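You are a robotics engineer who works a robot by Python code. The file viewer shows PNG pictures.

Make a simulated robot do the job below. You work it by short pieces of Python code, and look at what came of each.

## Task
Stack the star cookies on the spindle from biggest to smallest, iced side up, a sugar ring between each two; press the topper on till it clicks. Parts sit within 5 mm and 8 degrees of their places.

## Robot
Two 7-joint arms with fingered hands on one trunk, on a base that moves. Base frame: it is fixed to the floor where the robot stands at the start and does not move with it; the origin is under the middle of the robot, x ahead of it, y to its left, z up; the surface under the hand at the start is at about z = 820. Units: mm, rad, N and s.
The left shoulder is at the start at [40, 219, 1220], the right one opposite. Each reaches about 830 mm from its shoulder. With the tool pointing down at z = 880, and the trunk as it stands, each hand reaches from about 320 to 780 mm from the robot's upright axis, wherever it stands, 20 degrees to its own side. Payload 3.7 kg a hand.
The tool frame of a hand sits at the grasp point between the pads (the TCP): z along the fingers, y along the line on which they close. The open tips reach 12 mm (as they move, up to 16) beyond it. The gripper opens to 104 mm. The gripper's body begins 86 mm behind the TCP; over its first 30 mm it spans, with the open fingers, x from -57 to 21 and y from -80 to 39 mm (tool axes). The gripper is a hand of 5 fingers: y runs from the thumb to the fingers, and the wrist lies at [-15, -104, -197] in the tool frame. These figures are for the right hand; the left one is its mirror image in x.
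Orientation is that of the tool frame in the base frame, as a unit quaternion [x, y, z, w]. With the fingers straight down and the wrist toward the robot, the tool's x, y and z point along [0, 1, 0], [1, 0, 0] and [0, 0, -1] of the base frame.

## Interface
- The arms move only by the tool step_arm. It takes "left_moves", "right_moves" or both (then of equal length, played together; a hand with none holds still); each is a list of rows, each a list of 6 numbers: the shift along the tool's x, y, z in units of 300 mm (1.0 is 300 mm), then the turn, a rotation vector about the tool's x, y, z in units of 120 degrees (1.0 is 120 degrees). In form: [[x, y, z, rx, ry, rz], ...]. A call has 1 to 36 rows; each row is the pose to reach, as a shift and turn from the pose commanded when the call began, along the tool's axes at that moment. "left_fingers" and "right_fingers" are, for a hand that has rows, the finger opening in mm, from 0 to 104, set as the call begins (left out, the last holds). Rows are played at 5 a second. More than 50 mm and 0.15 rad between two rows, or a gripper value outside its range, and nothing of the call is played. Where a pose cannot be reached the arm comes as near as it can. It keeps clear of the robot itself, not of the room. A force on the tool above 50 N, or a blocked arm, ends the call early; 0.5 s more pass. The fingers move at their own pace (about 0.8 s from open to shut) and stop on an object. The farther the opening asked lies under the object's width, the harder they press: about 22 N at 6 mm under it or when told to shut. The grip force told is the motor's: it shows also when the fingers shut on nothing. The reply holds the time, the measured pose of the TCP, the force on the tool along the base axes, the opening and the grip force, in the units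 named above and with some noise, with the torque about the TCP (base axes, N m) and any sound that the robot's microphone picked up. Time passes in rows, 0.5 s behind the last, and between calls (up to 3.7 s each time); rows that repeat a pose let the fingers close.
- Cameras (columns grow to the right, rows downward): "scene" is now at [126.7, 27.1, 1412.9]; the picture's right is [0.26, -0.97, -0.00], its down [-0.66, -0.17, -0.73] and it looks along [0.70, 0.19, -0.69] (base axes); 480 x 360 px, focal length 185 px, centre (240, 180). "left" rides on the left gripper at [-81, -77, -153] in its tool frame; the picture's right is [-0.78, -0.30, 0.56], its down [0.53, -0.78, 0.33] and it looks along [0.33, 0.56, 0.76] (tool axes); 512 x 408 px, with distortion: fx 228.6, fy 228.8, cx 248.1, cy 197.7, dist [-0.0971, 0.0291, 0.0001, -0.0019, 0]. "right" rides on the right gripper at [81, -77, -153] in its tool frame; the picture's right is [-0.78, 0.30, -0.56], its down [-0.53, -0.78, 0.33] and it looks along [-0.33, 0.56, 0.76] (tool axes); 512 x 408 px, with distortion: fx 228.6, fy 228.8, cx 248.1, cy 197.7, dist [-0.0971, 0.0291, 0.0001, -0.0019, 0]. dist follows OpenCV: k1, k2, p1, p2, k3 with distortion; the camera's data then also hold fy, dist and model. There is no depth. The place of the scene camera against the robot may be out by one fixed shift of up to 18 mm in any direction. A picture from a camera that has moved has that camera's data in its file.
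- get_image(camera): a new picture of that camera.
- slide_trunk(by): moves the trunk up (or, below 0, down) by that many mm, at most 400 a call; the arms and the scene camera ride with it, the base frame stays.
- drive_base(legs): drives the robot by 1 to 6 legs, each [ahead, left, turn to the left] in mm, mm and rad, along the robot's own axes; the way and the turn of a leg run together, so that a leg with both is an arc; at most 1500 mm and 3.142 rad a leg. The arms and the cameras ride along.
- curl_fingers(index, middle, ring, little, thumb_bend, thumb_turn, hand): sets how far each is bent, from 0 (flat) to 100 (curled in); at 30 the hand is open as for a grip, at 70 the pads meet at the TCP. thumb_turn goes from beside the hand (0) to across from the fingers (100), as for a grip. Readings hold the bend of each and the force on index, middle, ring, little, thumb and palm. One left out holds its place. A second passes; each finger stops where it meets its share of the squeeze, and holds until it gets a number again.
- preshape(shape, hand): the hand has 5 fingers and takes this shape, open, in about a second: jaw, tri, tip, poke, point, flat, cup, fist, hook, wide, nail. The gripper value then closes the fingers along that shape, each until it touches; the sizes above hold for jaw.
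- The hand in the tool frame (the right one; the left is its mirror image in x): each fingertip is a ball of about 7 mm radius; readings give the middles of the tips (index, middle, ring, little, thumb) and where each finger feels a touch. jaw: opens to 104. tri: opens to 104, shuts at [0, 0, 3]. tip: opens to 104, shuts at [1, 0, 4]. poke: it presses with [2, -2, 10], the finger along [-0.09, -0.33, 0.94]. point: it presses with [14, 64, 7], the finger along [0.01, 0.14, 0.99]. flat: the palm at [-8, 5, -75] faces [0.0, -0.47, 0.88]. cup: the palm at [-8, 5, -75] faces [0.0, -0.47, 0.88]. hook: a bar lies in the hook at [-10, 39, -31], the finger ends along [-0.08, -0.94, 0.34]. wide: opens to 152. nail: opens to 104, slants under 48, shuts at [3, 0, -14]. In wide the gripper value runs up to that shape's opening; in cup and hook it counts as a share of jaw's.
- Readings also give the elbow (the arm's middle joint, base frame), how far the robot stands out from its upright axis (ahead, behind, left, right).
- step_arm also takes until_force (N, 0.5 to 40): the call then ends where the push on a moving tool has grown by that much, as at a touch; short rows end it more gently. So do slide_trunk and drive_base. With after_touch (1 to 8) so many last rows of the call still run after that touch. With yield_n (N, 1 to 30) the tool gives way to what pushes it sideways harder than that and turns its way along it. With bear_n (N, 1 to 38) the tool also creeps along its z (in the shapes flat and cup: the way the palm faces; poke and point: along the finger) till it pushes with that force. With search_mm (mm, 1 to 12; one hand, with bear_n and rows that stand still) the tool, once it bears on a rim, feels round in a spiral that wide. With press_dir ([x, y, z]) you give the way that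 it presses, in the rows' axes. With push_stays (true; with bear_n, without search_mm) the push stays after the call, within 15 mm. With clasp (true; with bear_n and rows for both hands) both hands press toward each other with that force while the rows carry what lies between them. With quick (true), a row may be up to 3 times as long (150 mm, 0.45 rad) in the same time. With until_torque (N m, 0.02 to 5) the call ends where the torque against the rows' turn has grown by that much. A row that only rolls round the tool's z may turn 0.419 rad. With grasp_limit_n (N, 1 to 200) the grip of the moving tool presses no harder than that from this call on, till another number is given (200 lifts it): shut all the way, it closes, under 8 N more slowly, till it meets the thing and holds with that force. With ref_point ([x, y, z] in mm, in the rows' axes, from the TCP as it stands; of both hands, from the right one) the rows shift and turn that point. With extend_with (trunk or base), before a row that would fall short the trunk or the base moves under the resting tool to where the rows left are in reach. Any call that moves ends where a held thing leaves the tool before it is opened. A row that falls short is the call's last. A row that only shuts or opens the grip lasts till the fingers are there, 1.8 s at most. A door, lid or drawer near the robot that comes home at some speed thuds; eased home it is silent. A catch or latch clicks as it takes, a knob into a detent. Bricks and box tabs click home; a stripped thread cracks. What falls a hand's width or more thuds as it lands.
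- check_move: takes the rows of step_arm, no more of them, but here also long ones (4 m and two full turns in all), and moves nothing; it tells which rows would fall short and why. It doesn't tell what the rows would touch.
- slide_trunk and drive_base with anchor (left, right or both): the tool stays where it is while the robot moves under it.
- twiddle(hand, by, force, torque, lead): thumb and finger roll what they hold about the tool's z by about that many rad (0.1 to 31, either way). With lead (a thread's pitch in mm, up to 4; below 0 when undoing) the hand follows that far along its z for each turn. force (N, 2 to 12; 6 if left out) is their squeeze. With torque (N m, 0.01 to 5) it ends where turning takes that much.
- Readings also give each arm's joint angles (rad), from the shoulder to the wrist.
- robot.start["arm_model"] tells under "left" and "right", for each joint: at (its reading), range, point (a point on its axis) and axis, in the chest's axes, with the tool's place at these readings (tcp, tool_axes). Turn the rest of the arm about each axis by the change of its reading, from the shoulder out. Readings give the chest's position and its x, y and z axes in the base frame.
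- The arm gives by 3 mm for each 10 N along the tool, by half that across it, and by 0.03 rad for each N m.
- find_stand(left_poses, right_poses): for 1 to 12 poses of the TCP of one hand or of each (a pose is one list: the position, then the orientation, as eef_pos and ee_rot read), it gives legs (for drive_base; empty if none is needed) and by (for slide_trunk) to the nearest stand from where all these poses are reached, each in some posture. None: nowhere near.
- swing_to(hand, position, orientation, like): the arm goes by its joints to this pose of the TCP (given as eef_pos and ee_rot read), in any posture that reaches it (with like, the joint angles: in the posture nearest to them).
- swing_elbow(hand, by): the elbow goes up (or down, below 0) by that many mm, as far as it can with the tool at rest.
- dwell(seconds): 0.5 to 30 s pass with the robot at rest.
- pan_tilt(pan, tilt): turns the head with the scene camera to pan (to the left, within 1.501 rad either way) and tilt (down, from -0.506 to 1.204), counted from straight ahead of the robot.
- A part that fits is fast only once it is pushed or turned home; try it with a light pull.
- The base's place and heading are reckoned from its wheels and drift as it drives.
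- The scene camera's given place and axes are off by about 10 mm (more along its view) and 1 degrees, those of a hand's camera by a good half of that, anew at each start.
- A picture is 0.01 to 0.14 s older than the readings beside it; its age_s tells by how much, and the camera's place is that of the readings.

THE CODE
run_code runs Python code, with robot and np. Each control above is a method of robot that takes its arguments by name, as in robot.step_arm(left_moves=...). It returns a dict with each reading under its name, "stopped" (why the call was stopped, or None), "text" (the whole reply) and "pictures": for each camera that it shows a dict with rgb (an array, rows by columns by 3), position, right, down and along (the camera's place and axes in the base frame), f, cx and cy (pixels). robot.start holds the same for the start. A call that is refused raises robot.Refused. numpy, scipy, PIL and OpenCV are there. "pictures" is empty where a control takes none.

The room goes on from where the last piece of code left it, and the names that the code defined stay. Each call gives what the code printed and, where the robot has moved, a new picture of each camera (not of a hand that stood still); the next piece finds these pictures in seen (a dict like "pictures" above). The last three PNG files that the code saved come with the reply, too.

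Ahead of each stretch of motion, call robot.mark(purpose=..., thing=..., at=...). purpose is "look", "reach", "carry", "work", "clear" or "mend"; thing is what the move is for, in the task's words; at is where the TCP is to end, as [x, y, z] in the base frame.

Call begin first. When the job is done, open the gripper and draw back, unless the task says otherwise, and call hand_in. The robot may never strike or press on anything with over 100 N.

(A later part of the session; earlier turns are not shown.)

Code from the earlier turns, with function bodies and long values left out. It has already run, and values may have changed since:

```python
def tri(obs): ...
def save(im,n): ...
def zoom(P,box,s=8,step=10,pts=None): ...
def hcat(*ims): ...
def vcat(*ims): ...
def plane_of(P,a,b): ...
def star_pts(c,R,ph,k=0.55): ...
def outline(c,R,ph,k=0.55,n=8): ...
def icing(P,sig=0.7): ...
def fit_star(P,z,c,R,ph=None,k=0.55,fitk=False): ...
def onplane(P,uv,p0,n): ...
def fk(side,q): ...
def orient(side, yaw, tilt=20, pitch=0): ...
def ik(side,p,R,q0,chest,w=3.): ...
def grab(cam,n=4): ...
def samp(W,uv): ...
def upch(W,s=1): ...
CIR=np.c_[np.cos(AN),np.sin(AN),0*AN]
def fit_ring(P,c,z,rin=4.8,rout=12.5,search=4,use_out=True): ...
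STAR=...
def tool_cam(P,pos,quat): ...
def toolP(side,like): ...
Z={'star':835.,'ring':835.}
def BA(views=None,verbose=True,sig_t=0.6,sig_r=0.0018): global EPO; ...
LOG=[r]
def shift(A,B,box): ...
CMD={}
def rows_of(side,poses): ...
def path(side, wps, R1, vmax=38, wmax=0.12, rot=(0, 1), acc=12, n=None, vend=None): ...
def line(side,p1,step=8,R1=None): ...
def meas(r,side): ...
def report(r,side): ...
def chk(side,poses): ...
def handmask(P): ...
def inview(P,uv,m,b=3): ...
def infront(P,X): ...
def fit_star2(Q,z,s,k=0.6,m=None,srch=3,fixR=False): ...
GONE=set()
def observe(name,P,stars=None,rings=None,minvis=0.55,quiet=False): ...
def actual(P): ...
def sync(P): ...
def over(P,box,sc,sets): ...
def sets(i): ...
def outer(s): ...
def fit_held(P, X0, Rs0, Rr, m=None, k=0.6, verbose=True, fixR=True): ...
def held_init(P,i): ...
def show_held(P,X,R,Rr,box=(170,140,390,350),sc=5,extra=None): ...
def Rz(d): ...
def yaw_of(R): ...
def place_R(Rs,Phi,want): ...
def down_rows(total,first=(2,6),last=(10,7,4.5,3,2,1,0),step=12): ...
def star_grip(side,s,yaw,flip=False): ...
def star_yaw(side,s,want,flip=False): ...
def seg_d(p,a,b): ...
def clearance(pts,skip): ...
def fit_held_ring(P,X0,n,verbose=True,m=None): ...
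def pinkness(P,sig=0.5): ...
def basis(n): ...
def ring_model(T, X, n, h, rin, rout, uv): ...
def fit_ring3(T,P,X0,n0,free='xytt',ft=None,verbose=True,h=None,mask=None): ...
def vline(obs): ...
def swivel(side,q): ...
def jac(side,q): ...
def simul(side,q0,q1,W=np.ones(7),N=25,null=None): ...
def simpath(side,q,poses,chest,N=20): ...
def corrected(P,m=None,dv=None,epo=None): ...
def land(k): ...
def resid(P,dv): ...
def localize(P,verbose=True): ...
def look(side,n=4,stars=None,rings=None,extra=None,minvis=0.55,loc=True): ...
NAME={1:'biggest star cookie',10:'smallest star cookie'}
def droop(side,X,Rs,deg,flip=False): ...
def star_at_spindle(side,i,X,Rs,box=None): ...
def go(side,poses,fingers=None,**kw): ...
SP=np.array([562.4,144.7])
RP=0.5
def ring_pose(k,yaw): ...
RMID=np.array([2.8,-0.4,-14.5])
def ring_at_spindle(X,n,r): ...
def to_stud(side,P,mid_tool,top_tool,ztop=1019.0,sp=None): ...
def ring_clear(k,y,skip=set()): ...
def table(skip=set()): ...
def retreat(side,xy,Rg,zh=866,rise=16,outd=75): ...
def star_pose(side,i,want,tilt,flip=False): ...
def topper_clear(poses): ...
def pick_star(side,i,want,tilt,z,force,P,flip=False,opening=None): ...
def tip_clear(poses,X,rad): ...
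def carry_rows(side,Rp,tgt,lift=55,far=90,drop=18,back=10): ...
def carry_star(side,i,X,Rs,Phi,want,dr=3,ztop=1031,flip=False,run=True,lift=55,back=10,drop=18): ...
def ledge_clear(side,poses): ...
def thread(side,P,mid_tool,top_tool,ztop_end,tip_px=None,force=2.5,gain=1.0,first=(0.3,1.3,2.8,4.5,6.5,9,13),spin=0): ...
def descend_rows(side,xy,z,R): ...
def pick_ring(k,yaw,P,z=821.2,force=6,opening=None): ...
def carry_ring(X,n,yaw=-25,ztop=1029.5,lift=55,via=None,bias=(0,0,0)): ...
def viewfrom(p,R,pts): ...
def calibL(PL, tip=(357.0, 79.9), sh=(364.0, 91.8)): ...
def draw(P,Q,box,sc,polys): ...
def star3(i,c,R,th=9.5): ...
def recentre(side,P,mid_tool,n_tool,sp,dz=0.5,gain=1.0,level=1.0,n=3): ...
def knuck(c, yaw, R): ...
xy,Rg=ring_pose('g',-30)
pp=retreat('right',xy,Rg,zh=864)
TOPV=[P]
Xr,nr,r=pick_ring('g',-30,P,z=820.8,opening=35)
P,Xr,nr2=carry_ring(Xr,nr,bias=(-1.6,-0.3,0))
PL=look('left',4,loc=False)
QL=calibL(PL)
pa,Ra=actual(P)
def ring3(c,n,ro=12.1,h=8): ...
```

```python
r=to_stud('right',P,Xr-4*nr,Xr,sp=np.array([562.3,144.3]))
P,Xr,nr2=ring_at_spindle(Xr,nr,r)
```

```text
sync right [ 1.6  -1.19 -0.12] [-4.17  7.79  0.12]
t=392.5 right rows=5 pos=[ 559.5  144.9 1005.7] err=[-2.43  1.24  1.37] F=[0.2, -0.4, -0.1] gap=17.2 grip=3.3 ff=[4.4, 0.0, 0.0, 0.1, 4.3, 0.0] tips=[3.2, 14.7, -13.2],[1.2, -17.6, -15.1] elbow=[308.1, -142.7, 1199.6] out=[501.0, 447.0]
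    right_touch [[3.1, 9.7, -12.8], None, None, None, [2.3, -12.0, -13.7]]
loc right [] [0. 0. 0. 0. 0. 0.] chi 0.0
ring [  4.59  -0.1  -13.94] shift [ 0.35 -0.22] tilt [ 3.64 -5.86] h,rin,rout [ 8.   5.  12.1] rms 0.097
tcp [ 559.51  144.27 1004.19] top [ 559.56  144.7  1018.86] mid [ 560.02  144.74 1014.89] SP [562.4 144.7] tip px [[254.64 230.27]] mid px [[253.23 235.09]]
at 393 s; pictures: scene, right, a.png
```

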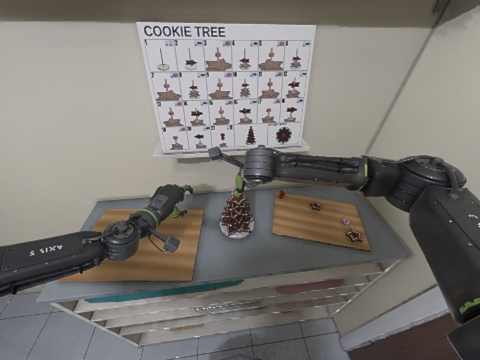

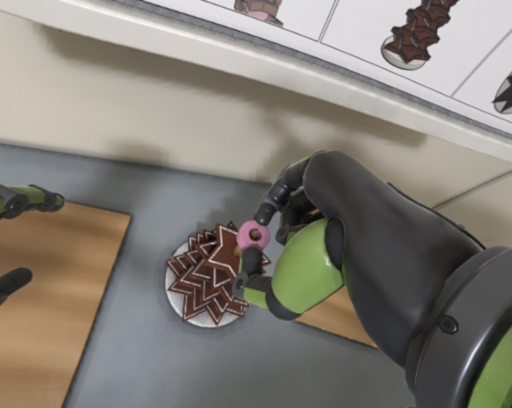

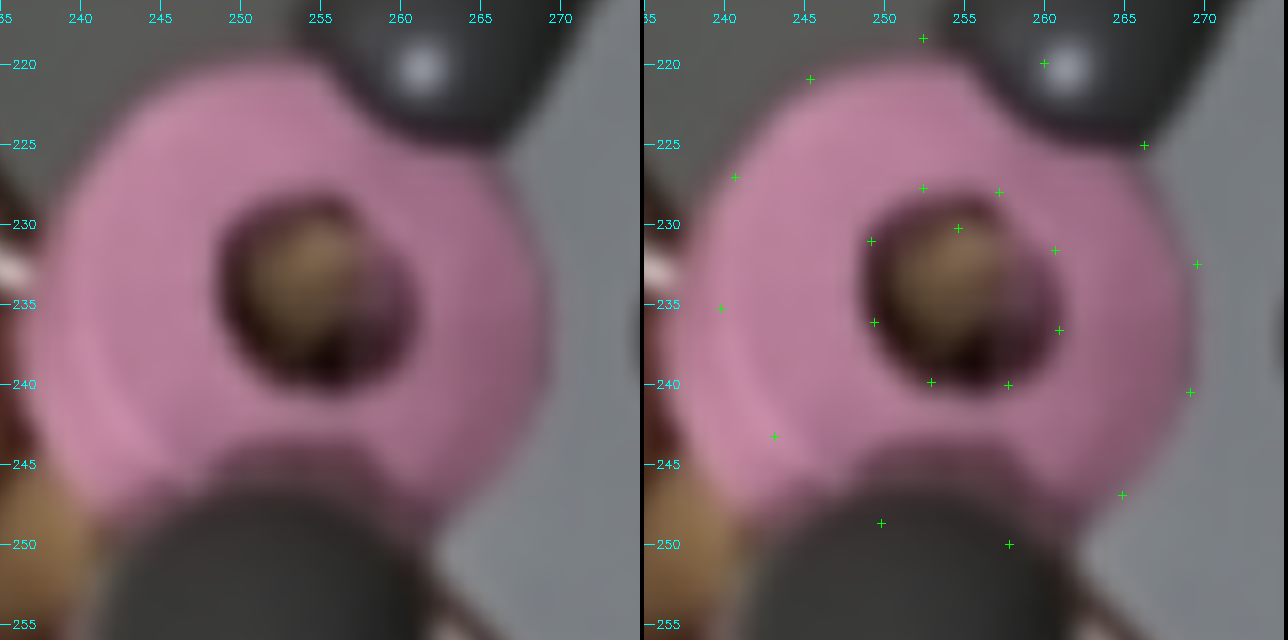

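```python
r,P=thread('right',P,Xr-4*nr,Xr,973.5,tip_px=(255.0,231.5),force=2.5,gain=0.8)
PL=look('left',4,loc=False); save(zoom(PL,(330,60,450,180),6,10),'b.png')
```

```text
sync right [-2.42  0.61 -0.14] [-3.19  8.67  1.59]
spindle [561.42 144.54] correction [ 1.5  -0.11] top z 1018.8636969555075
t=396.2 right rows=15 pos=[561.1 144.8 964.5] err=[0.09 0.64 5.67] F=[-0.2, -1.0, 1.6] gap=16.8 grip=3.8 ff=[5.1, 0.0, 0.0, 0.0, 5.0, 0.0] tips=[2.8, 15.8, -12.9],[2.2, -16.6, -15.3] elbow=[308.8, -140.8, 1175.9] out=[501.0, 444.0]
    right_touch [[1.9, 11.4, -11.7], None, None, None, [1.2, -11.5, -13.6]]
   STOP stopped in row 13 (right hand): the force on the tool changed by as much as was asked; the
loc right [] [0. 0. 0. 0. 0. 0.] chi 0.0
sync right [ 1.76  0.33 -0.94] [-3.24  7.59  2.71]
top now [562.9  145.55 978.23]
at 396 s; pictures: scene, right, b.png
```

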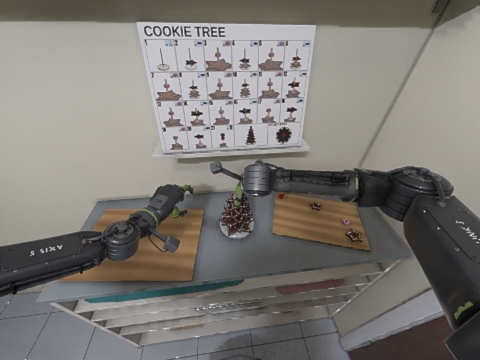

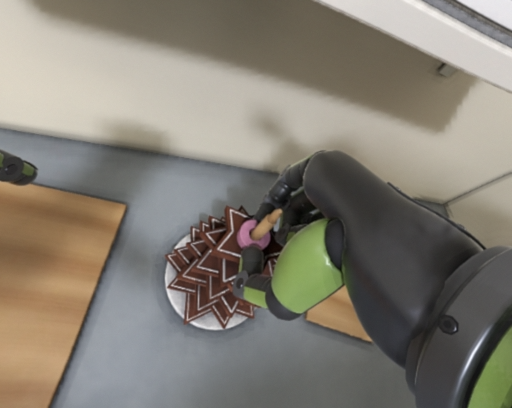

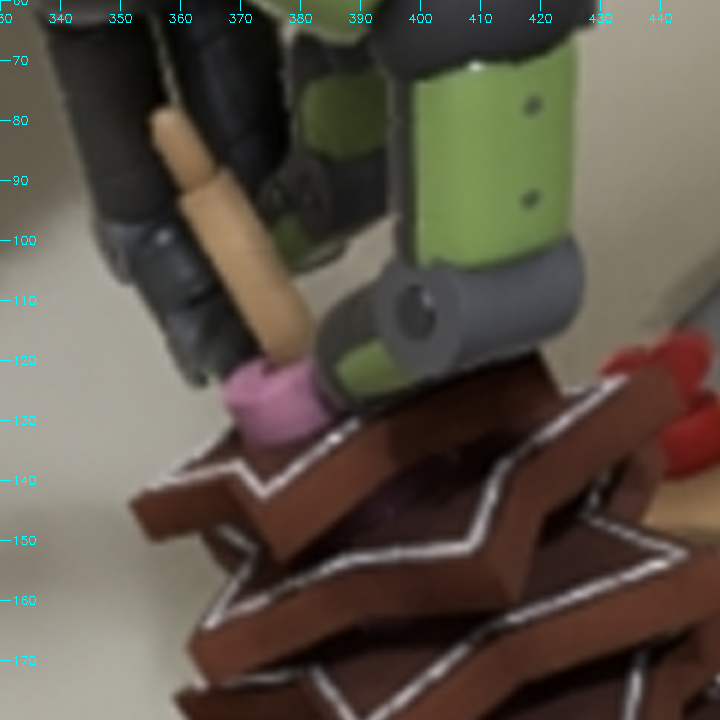

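```python
TOP=977
def star_pose_n(i,want,tilt,flip=False):
    s=STAR[i]; y=star_yaw('right',s,want,flip); c,g=star_grip('right',s,y,flip); R=orient('right',y,tilt,RP)
    return c-(R@RMID)[:2],R,g
def pick_star_n(i,want,tilt,z,force,P,flip=False,opening=None):
    xy,Rg,g=star_pose_n(i,want,tilt,flip); sync(P)
    robot.mark(purpose='reach',thing=NAME[i],at=[*xy,z])
    r=go('right',descend_rows('right',xy,z,Rg),fingers=opening)
    if np.linalg.norm(r['right_contact_force'])>9: print('too much force'); return None,None,r
    r=go('right',[CMD['right']]*4,fingers=0,grasp_limit_n=force)
    GONE.add(('star',i))
    P=look('right'); X0,Rs0=held_init(P,i); k=0.595
    X,Rs=fit_held(P,X0,Rs0,STAR[i][2]*(1+(0.6-k)*.8),k=k)
    print('tcp',actual(P)[0]); save(show_held(P,X,Rs,STAR[i][2],(180,170,320,310)),'a.png')
    return X,Rs,r
xy,Rg,g=star_pose_n(9,-27,17); print(xy,yaw_of(Rg),g)
pp=retreat('right',xy,Rg,zh=848)
print('ledge',ledge_clear('right',pp),'topper',topper_clear(pp),len(pp)); chk('right',pp)
robot.mark(purpose='clear',thing='sugar ring',at=[*xy,848])
r=go('right',pp,fingers=42)
P=look('right',4)
PL=look('left',4,loc=False); save(zoom(PL,(330,60,450,180),6,10),'b.png')
s=STAR[9]; o=outline(s[:2],s[2],s[3],0.6,3)
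save(over(P,(180,170,340,330),5,[(np.c_[o,np.full(len(o),Z['star'])],(0,255,0))]),'a.png')
```

```text
[ 415.6  -265.31] -26.91284469687866 33.937559527034146
ledge 42.1 topper 153.70103540268605 24
24 every row is in reach
right fingertips at the last pose, as now bent (base frame): [[427.0, -274.0, 862.0], [399.0, -286.0, 898.0], [390.0, -301.0, 900.0], [382.0, -311.0, 902.0], [397.0, -261.0, 864.0]]
t=402.8 right rows=24 pos=[ 411.2 -267.6  848.3] err=[-4.4  -2.29  0.3 ] F=[-0.3, 1.0, 0.2] gap=42.3 grip=0.1 ff=[0.0, 0.0, 0.1, 0.1, 0.1, 0.0] tips=[0.3, 29.1, -14.8],[1.5, -28.8, -14.7] elbow=[52.0, -291.4, 1214.7] out=[499.0, 601.0]
loc right [('star', 9), ('star', 10)] [ 0.35  0.48 -0.59  0.05 -0.14 -0.31] chi 1.28
at 403 s; pictures: scene, right, b.png, a.png
```

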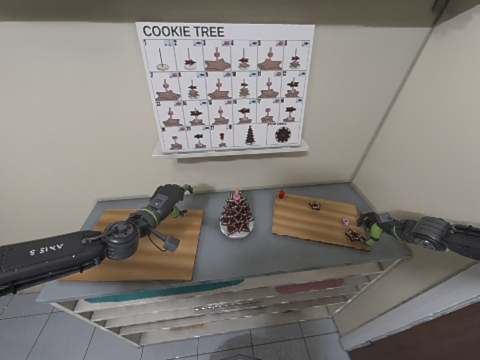

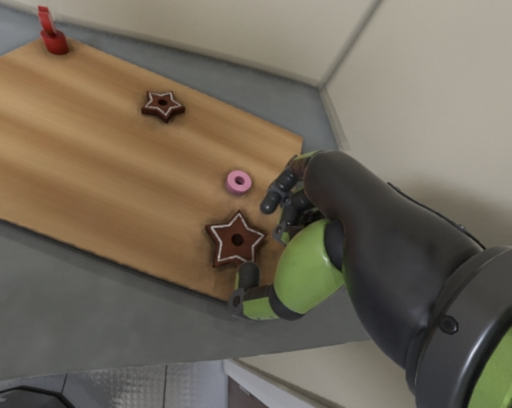

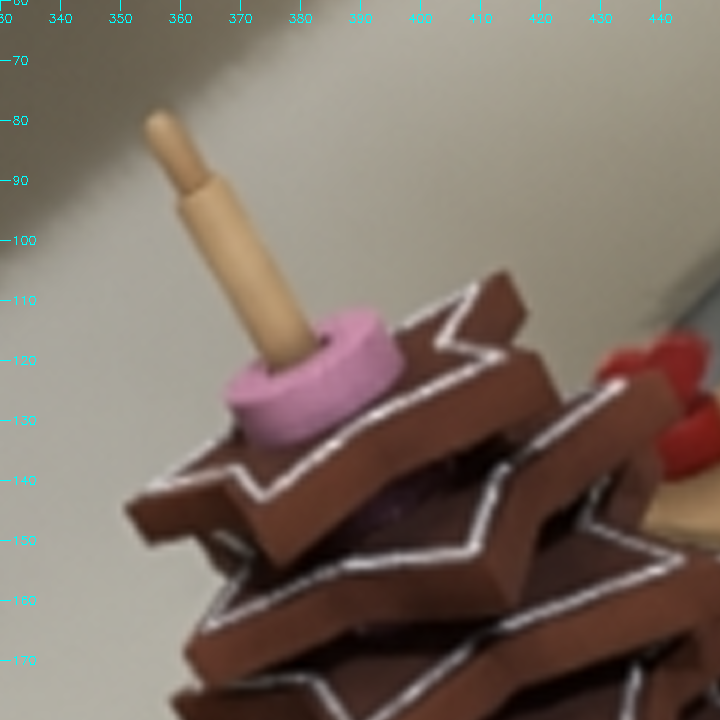

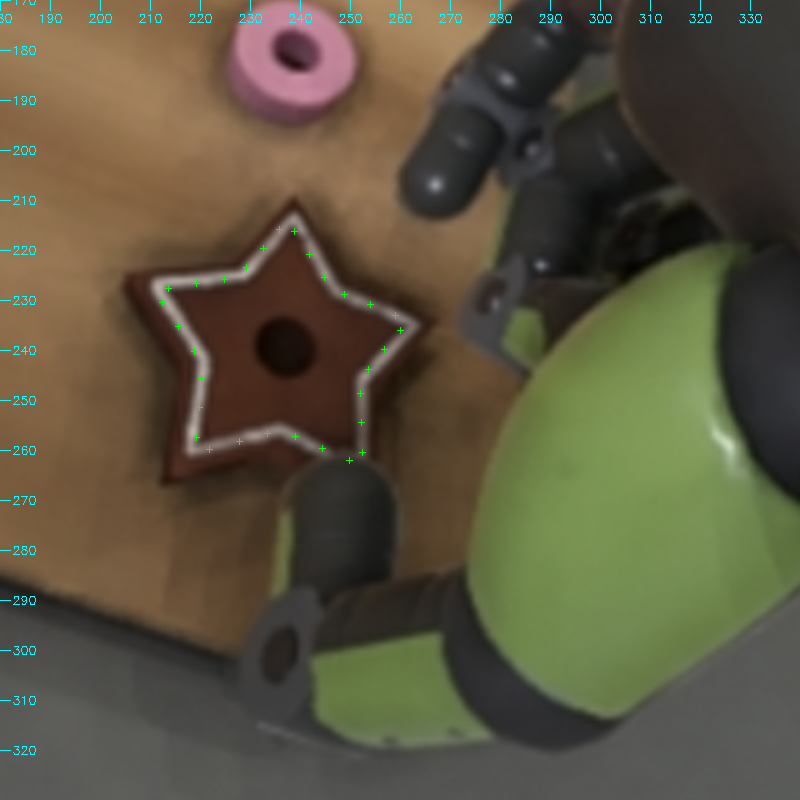

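```python
TOPV.append(P)
X9,Rs9,r=pick_star_n(9,-27,17,820.8,6,P)
```

```text
sync right [-2.96 -1.47  0.86] [4.12 7.98 1.99]
t=404.3 right rows=7 pos=[ 416.4 -265.4  822.2] err=[ 0.8  -0.09  1.4 ] F=[-1.0, 0.4, 3.3] gap=42.3 grip=0.1 ff=[0.9, 0.0, 0.1, 0.0, 2.3, 0.0] tips=[0.3, 29.1, -14.8],[1.5, -28.8, -14.7] elbow=[67.8, -290.9, 1201.1] out=[499.0, 599.0]
    right_touch [[-3.3, 25.2, -7.5], None, None, None, [-2.9, -27.2, -6.9]]
t=405.6 right rows=4 pos=[ 416.  -265.2  821. ] err=[0.4  0.11 0.2 ] F=[-0.9, -0.4, 2.5] gap=30.3 grip=6.2 ff=[5.7, 0.0, 0.0, 0.1, 8.1, 0.0] tips=[2.2, 21.2, -13.7],[2.3, -24.5, -15.5] elbow=[67.8, -290.9, 1201.1] out=[499.0, 599.0]
    right_touch [[3.4, 16.7, -10.5], None, None, None, [3.2, -20.2, -11.5]]
loc right [('star', 10)] [ 0.98  0.42  0.64  0.08 -0.12  0.  ] chi 0.68
held [ 11.36  -0.5  -12.7 ] shift [ 2.98 -0.64  0.29] rot deg [-1.24 -1.69 -1.46] -41.1 0.66
tcp [ 416.86 -264.18  821.85]
at 406 s; pictures: scene, right, a.png
```

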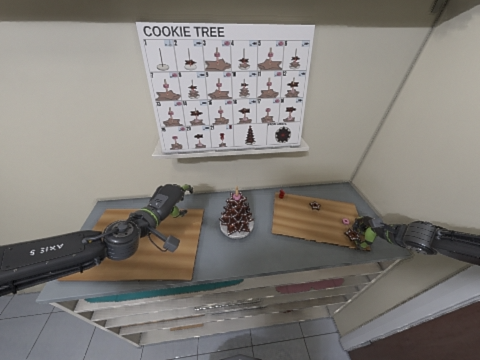

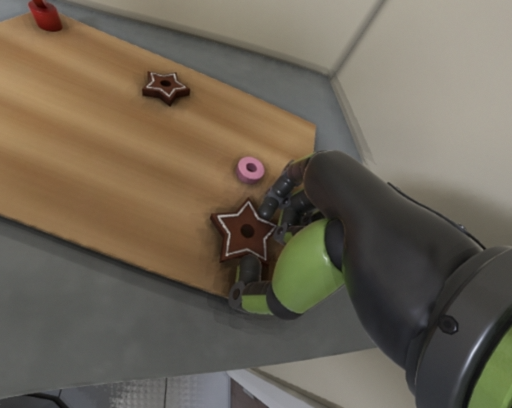

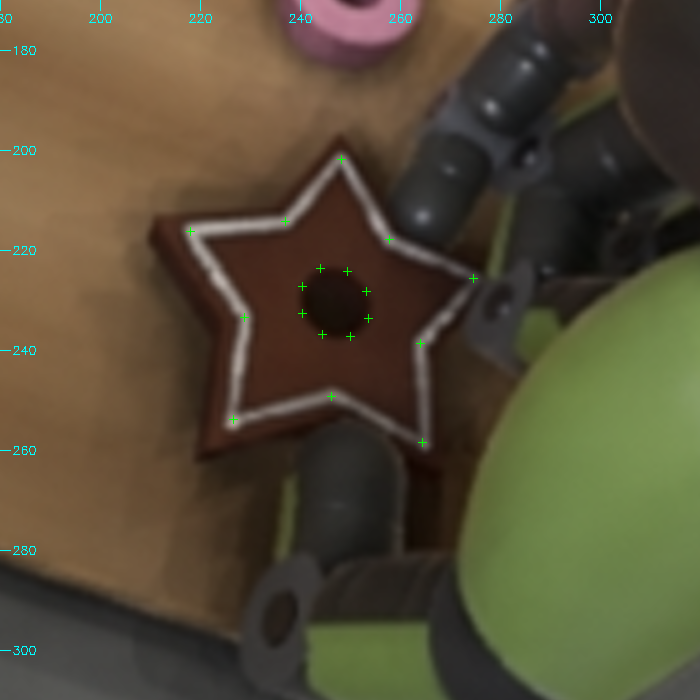

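```python
P,X9,Rs9=carry_star('right',9,X9,Rs9,70.5,-20,dr=0,ztop=1030.5,back=28,drop=13)
if P is not None:
    PL=look('left',4,loc=False); QL=calibL(PL,tip=(357.8,79.9)); pa,Ra=actual(P)
    polys=[(X,(0,255,0)) for X in star3(9,pa+Ra@X9,Ra@Rs9,9)]+[(np.array([[*SP,z] for z in (977,1007,1019.3)]),(0,0,255))]
    save(draw(PL,QL,(315,40,400,115),11,polys),'b.png')
```

```text
yaw -17.949501073617416 ledge 15.1 over tip 11.4
t=411.7 right rows=24 pos=[ 560.6  138.4 1013.7] err=[ 0.41  1.01 -1.56] F=[0.2, -0.7, -0.4] gap=28.0 grip=6.1 ff=[6.4, 0.0, 0.0, 0.1, 6.2, 0.0] tips=[2.1, 21.1, -12.6],[2.3, -22.9, -15.3] elbow=[304.3, -149.8, 1199.0] out=[501.0, 460.0]
    right_touch [[1.7, 15.9, -10.0], None, None, None, [2.2, -18.1, -13.6]]
loc right [] [0. 0. 0. 0. 0. 0.] chi 0.0
held [ 11.59  -0.46 -12.54] shift [ 0.27 -0.03 -0.1 ] rot deg [ 1.15 -3.02  0.07] -49.2 0.7
tcp [ 562.69  137.34 1013.15] hole [ 565.08  144.91 1028.27] mid [ 565.05  145.13 1024.27] normal [ 0.37 -3.15 57.21] phase 70.74892993697925 SP [562.4 144.7]
tip px [[242.95 237.38]]
at 412 s; pictures: scene, right, a.png, b.png
```

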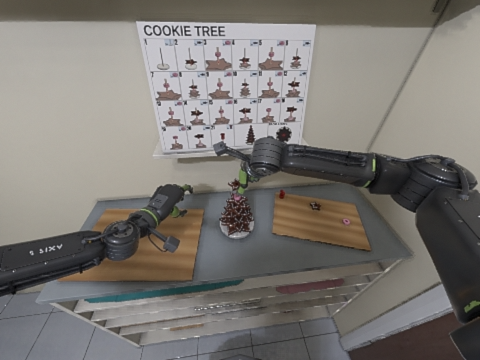

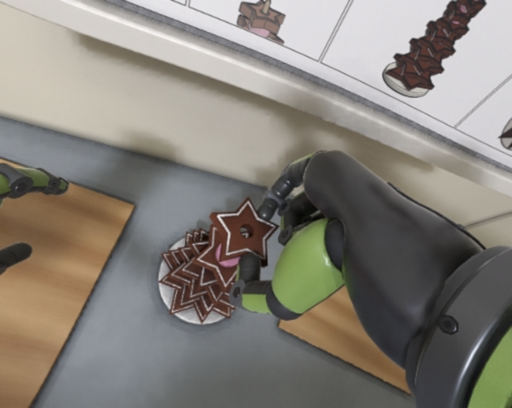

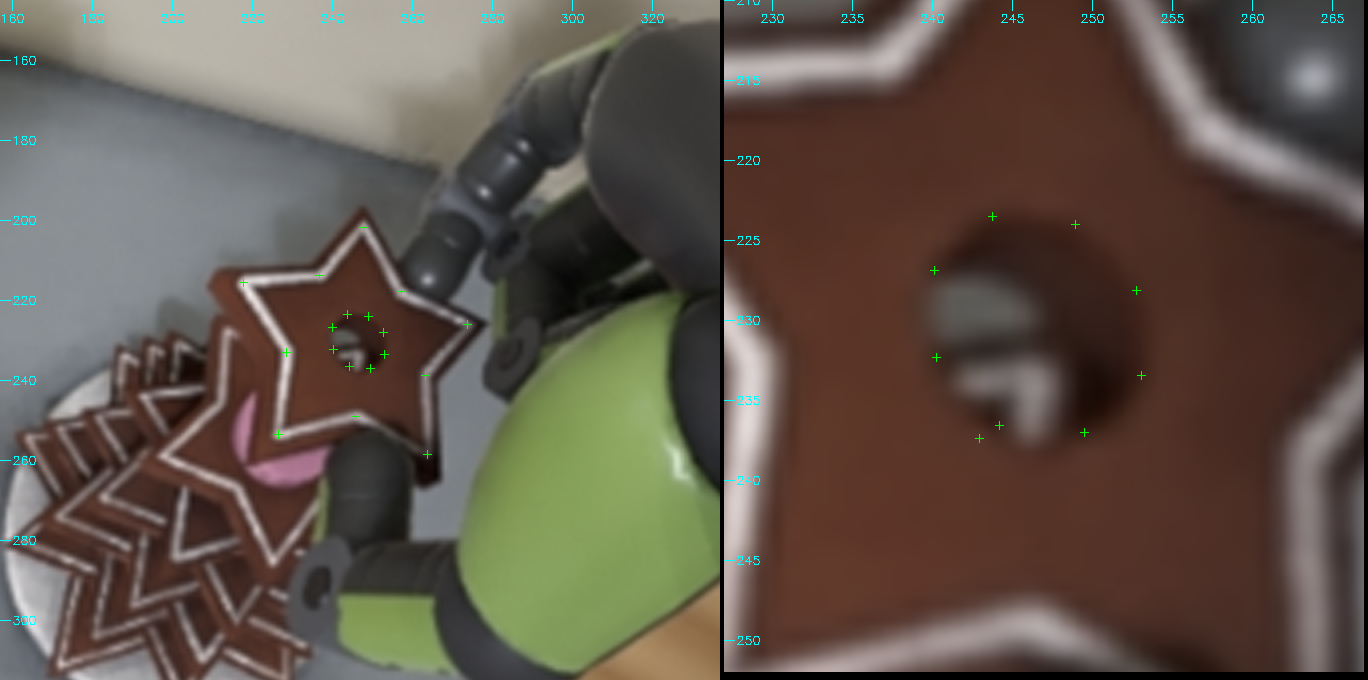

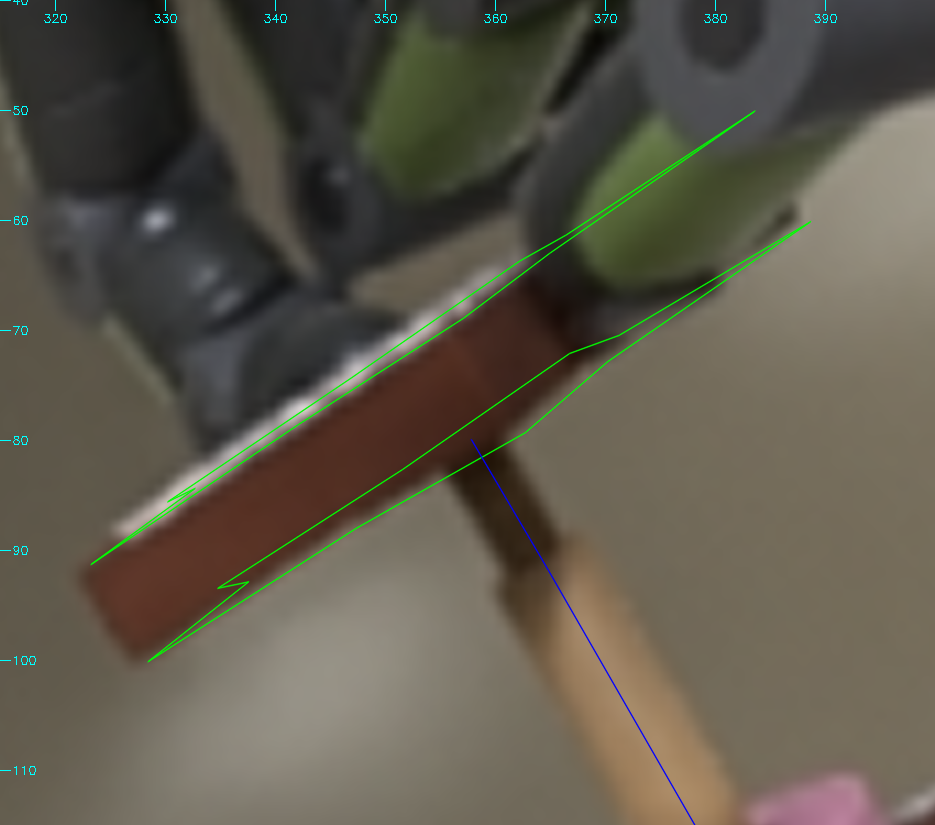

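```python
r=to_stud('right',P,X9-4*Rs9[:,2],X9,ztop=1019.0,sp=np.array([563.2,144.0]))
P,X9,Rs9=star_at_spindle('right',9,X9,Rs9)
```

```text
sync right [ 2.5  -0.05 -2.11] [-0.53  4.88  3.56]
t=413.1 right rows=5 pos=[ 559.4  137.4 1005.6] err=[-1.44  1.18  1.72] F=[-0.3, 0.7, 0.6] gap=28.0 grip=6.3 ff=[6.4, 0.0, 0.0, 0.0, 6.1, 0.0] tips=[2.1, 21.1, -12.6],[2.3, -22.9, -15.3] elbow=[302.5, -157.1, 1195.3] out=[501.0, 460.0]
    right_touch [[1.0, 15.7, -11.0], None, None, None, [2.1, -17.7, -13.2]]
loc right [] [0. 0. 0. 0. 0. 0.] chi 0.0
held [ 11.58  -0.44 -12.51] shift [-0.   -0.   -0.02] rot deg [-0.03 -0.04  0.01] -46.9 0.74
tcp [ 559.91  136.85 1006.06] hole [ 562.28  144.42 1021.2 ] mid [ 562.25  144.64 1017.21] normal [ 0.31 -3.11 57.21] phase 70.6692984254053 SP [562.4 144.7]
tip px [[245.3  230.96]]
at 413 s; pictures: scene, right, a.png
```

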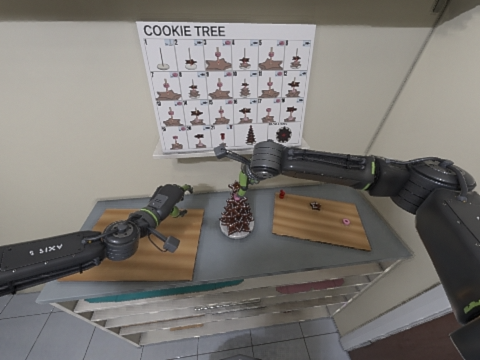

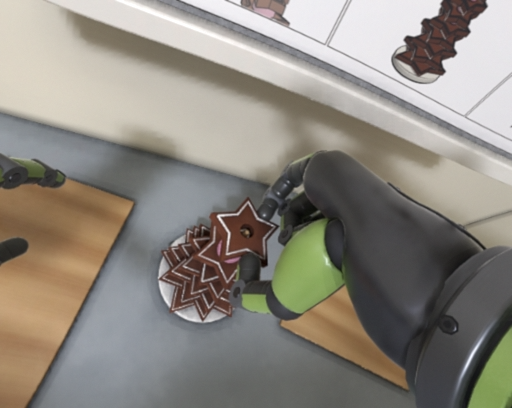

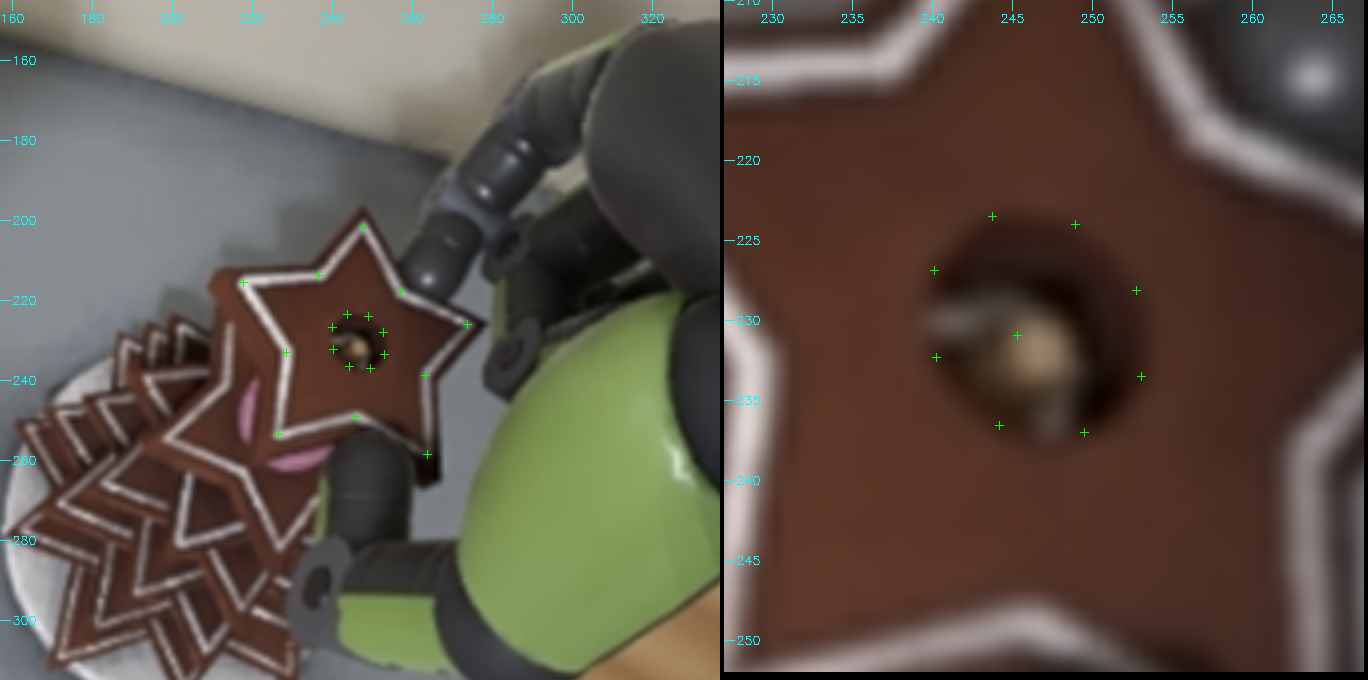

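```python
r,P=thread('right',P,X9-4.5*Rs9[:,2],X9,983,tip_px=(246.7,232.0),force=2.5,gain=0.7,first=(0.4,1.6,3.2,4.8,6.4,8.5,11,15))
PL=look('left',4,loc=False); save(zoom(PL,(330,60,450,180),6,10),'b.png')
```

```text
sync right [-0.93  0.63  2.18] [-1.23  3.7   2.17]
spindle [561.72 143.58] correction [-0.37 -0.76] top z 1021.20270663724
t=416.5 right rows=16 pos=[557.4 135.7 972.7] err=[-2.14 -0.38  4.84] F=[-0.5, 0.7, 0.2] gap=28.0 grip=6.4 ff=[6.8, 0.1, 0.0, 0.0, 6.8, 0.0] tips=[2.1, 21.1, -12.6],[2.3, -22.9, -15.3] elbow=[300.7, -155.5, 1179.4] out=[501.0, 459.0]
    right_touch [[2.3, 16.4, -10.9], None, None, None, [2.0, -18.8, -13.5]]
   STOP stopped in row 14 (right hand): the force on the tool changed by as much as was asked; the
loc right [] [0. 0. 0. 0. 0. 0.] chi 0.0
sync right [ 1.71  1.54 -0.71] [-0.36  3.99  1.23]
top now [561.48 144.8  987.14]
at 417 s; pictures: scene, right, b.png
```

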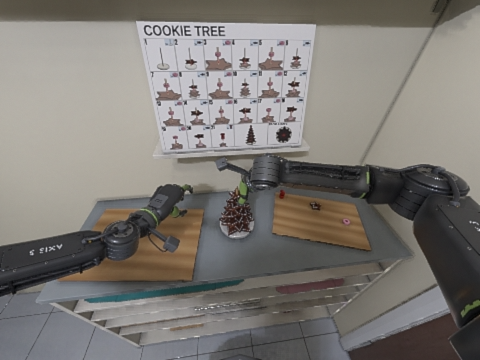

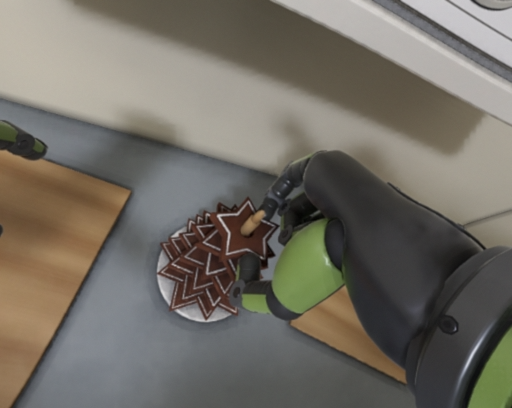

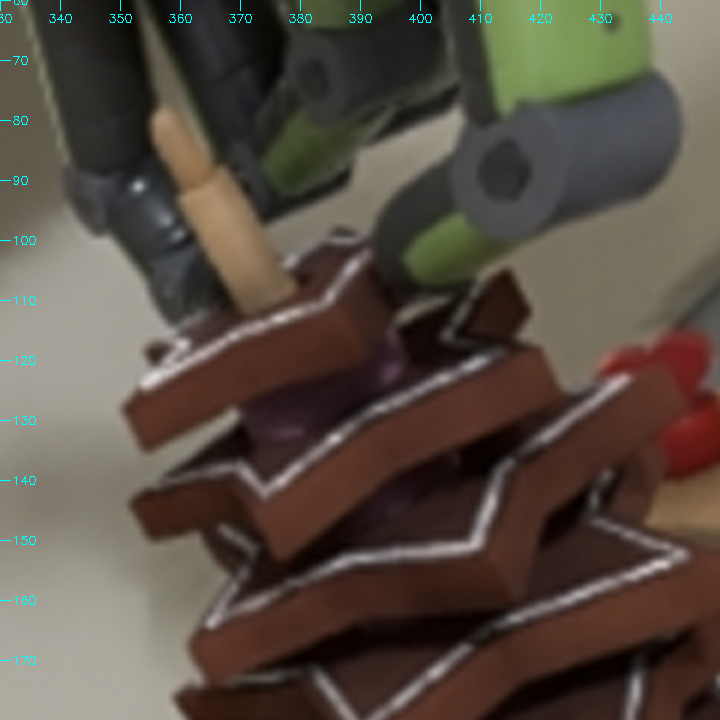

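```python
TOP=986
print(ring_clear('h',-25))
xy,Rg=ring_pose('h',-25)
pp=retreat('right',xy,Rg,zh=848)
print('ledge',ledge_clear('right',pp),'topper',topper_clear(pp),len(pp))
robot.mark(purpose='clear',thing=NAME[9],at=[*xy,848])
r=go('right',pp,fingers=40)
P=look('right',4); TOPV.append(P)
PL=look('left',4,loc=False); save(zoom(PL,(330,60,450,180),6,10),'b.png')
if not r['stopped']:
    Xr,nr,r=pick_ring('h',-25,P,z=820.8,opening=35)
```

```text
82.27487434389113
ledge 32.8 topper 134.89411432529738 23
t=423.0 right rows=23 pos=[ 478.8 -269.9  850. ] err=[-0.17 -0.65  2.  ] F=[0.1, 0.3, -1.0] gap=41.5 grip=0.0 ff=[0.0, 0.0, 0.0, 0.0, 0.1, 0.1] tips=[0.7, 27.9, -14.0],[1.3, -27.6, -15.4] elbow=[101.9, -289.9, 1192.1] out=[499.0, 598.0]
loc right [('star', 10), ('ring', 'h')] [ 0.71  0.55  1.3   0.25 -0.19 -0.17] chi 0.84
sync right [ 0.96 -0.52  1.7 ] [-0.81  9.33  3.41]
ring seen [0.23 0.07] -77
t=424.9 right rows=7 pos=[ 478.2 -268.7  821.8] err=[-1.    0.48  1.  ] F=[0.5, -1.3, 4.1] gap=34.6 grip=0.0 ff=[1.5, 0.0, 0.0, 0.0, 1.8, 0.1] tips=[2.3, 23.7, -13.3],[1.7, -24.8, -15.0] elbow=[115.3, -283.8, 1183.2] out=[500.0, 598.0]
    right_touch [[-3.0, 19.6, -7.0], None, None, None, [-2.4, -26.7, -8.9]]
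t=426.2 right rows=4 pos=[ 477.9 -268.5  820.2] err=[-1.3   0.68 -0.6 ] F=[-0.8, 0.4, 2.2] gap=19.3 grip=5.8 ff=[5.4, 0.0, 0.1, 0.0, 6.9, 0.0] tips=[3.0, 14.9, -14.2],[1.6, -18.0, -16.0] elbow=[115.3, -283.8, 1183.2] out=[500.0, 597.0]
    right_touch [[2.4, 11.3, -12.6], None, None, None, [0.0, -13.5, -11.4]]
loc right [('star', 10)] [ 0.42  0.68 -0.21 -0.03  0.11 -0.  ] chi 0.6
ring [  2.57  -0.96 -15.37] shift [-0.29 -1.46] tilt [-4.07  8.02] h,rin,rout [ 8.   5.  12.1] rms 0.088
tcp [ 478.57 -268.11  821.03]
at 426 s; pictures: scene, right, b.png, a.png
```

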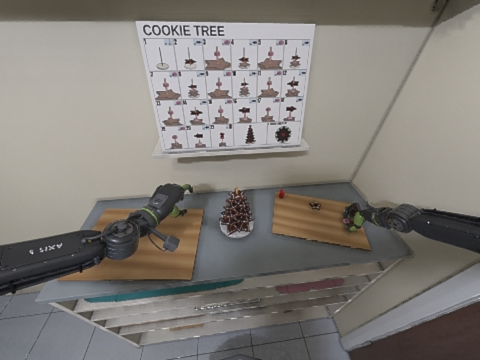

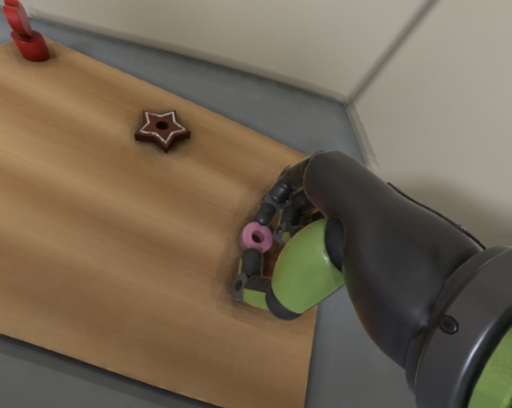

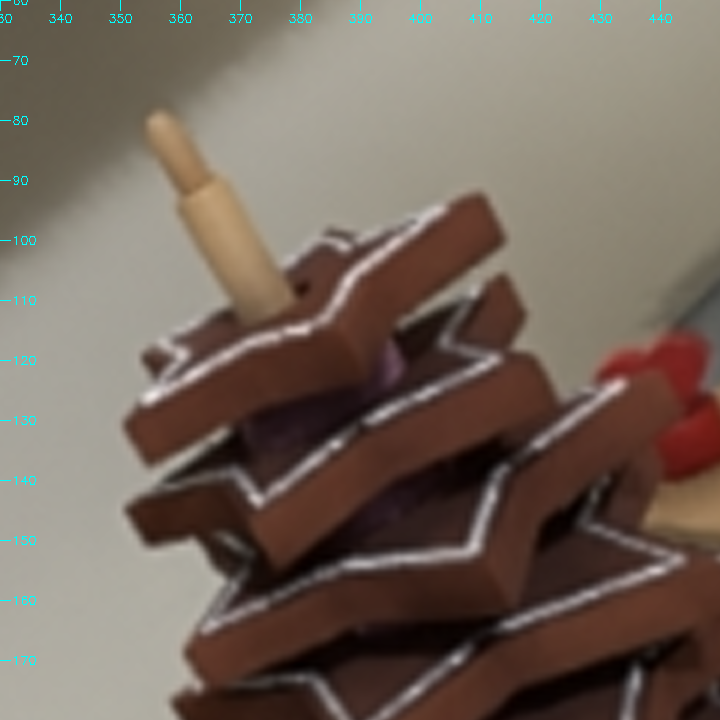

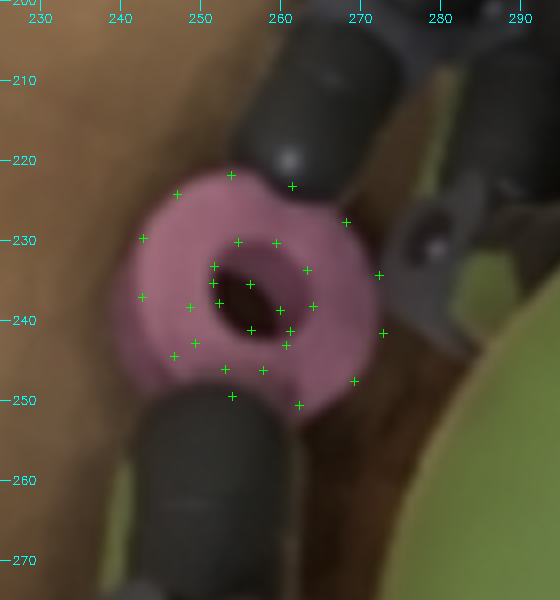

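```python
P,Xr,nr2=carry_ring(Xr,nr,bias=(-0.7,-0.3,0))
PL=look('left',4,loc=False); QL=calibL(PL,tip=(358.0,79.9)); pa,Ra=actual(P)
save(draw(PL,QL,(325,55,390,110),14,[(X,(0,255,0)) for X in ring3(pa+Ra@Xr,Ra@nr)]+[(np.array([[*SP,z] for z in (987,1007,1019.3)]),(0,0,255))]),'b.png')
```

```text
ledge 15.8 topper 165
t=432.0 right rows=24 pos=[ 562.5  145.5 1013.6] err=[-1.05 -0.28 -0.46] F=[-0.6, 0.4, -0.4] gap=17.8 grip=3.0 ff=[3.7, 0.0, 0.0, 0.1, 3.6, 0.0] tips=[3.8, 14.6, -12.6],[2.1, -19.5, -14.6] elbow=[310.4, -142.9, 1193.9] out=[501.0, 447.0]
    right_touch [[3.3, 10.0, -13.3], None, None, None, [1.3, -12.5, -14.3]]
loc right [] [0. 0. 0. 0. 0. 0.] chi 0.0
ring [  3.19  -0.9  -15.19] shift [-0.65  0.06] tilt [-1.15  7.19] h,rin,rout [ 8.   5.  12.1] rms 0.068
tcp [ 564.06  145.36 1013.43] top [ 562.68  144.56 1028.89] mid [ 562.18  144.69 1024.92] SP [562.4 144.7] tip px [[252.74 239.98]] mid px [[255.34 237.72]]
at 432 s; pictures: scene, right, a.png, b.png
```

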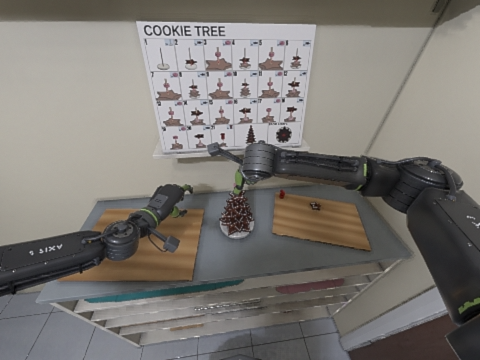

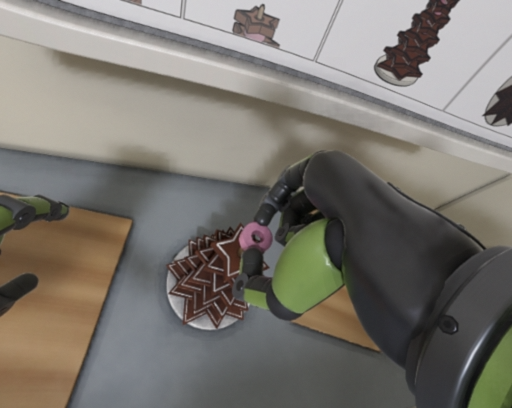

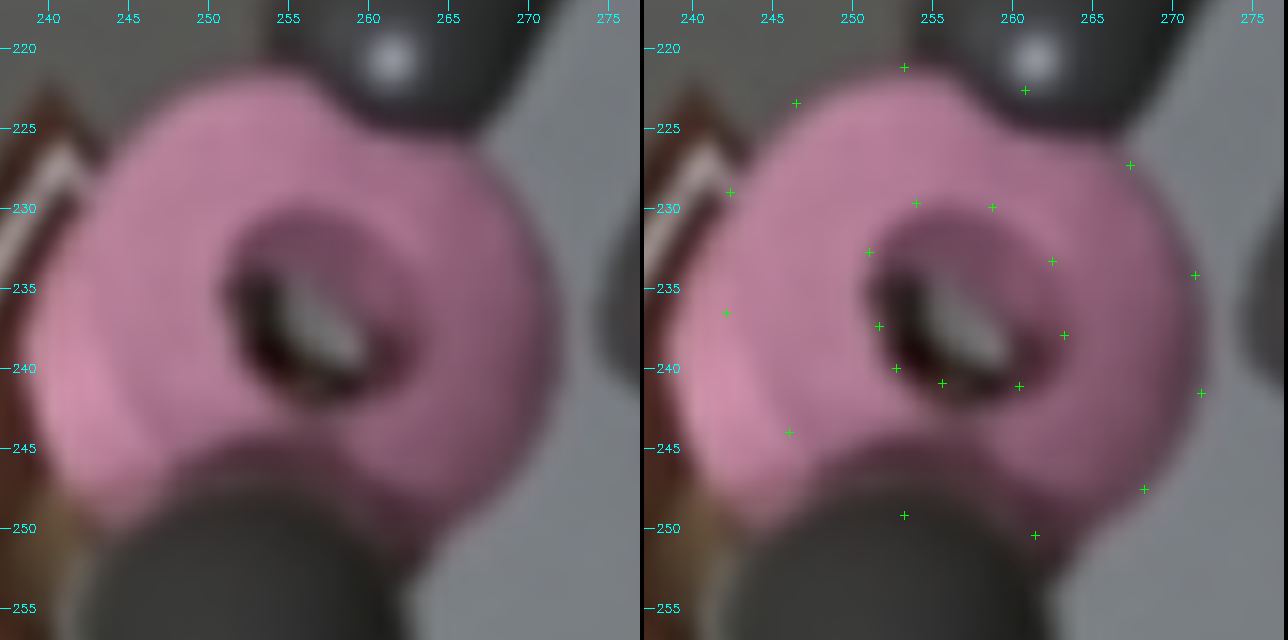

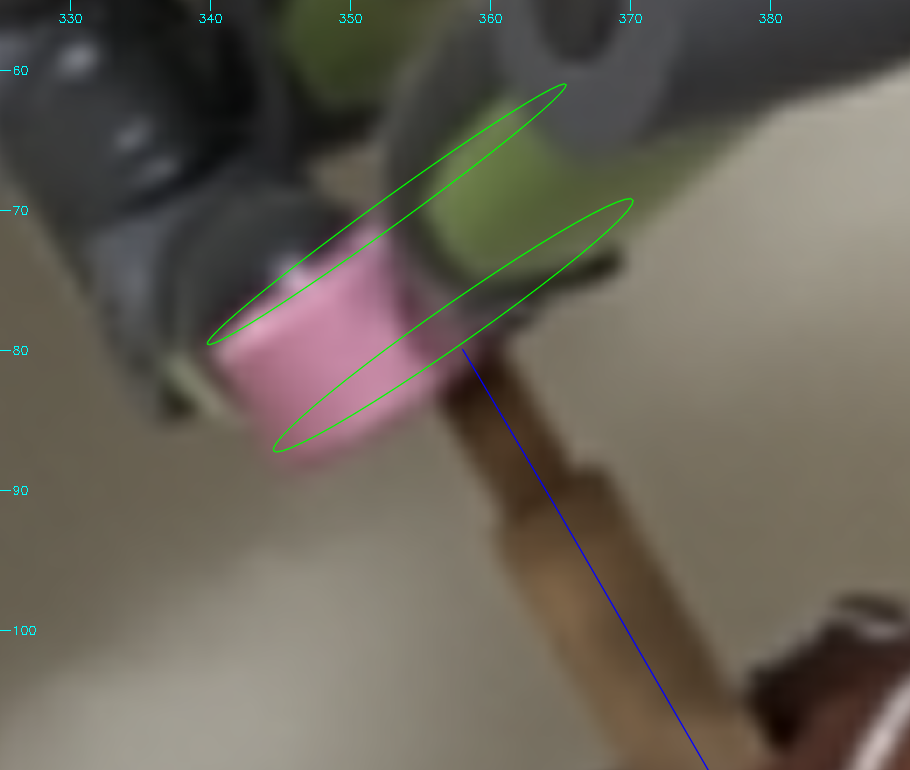

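```python
r=to_stud('right',P,Xr-4*nr,Xr,sp=np.array([563.3,144.2]))
P,Xr,nr2=ring_at_spindle(Xr,nr,r)
```

```text
sync right [ 0.51 -0.42 -0.63] [-2.3   8.77  5.81]
t=433.4 right rows=5 pos=[ 562.7  145.4 1003.3] err=[-1.98  0.4  -0.24] F=[-0.8, 0.2, 1.1] gap=17.8 grip=3.1 ff=[3.8, 0.1, 0.1, 0.1, 3.7, 0.0] tips=[3.8, 14.6, -12.6],[2.1, -19.5, -14.6] elbow=[310.3, -140.0, 1186.3] out=[501.0, 446.0]
    right_touch [[2.9, 9.5, -12.8], None, None, None, [0.5, -12.6, -14.5]]
loc right [] [0. 0. 0. 0. 0. 0.] chi 0.0
ring [  3.43  -1.24 -15.11] shift [-0.26 -0.34] tilt [-4.87  0.37] h,rin,rout [ 8.   5.  12.1] rms 0.102
tcp [ 563.52  146.53 1003.15] top [ 561.94  146.08 1018.61] mid [ 561.77  145.79 1014.63] SP [562.4 144.7] tip px [[258.55 234.85]] mid px [[255.39 237.57]]
at 433 s; pictures: scene, right, a.png
```

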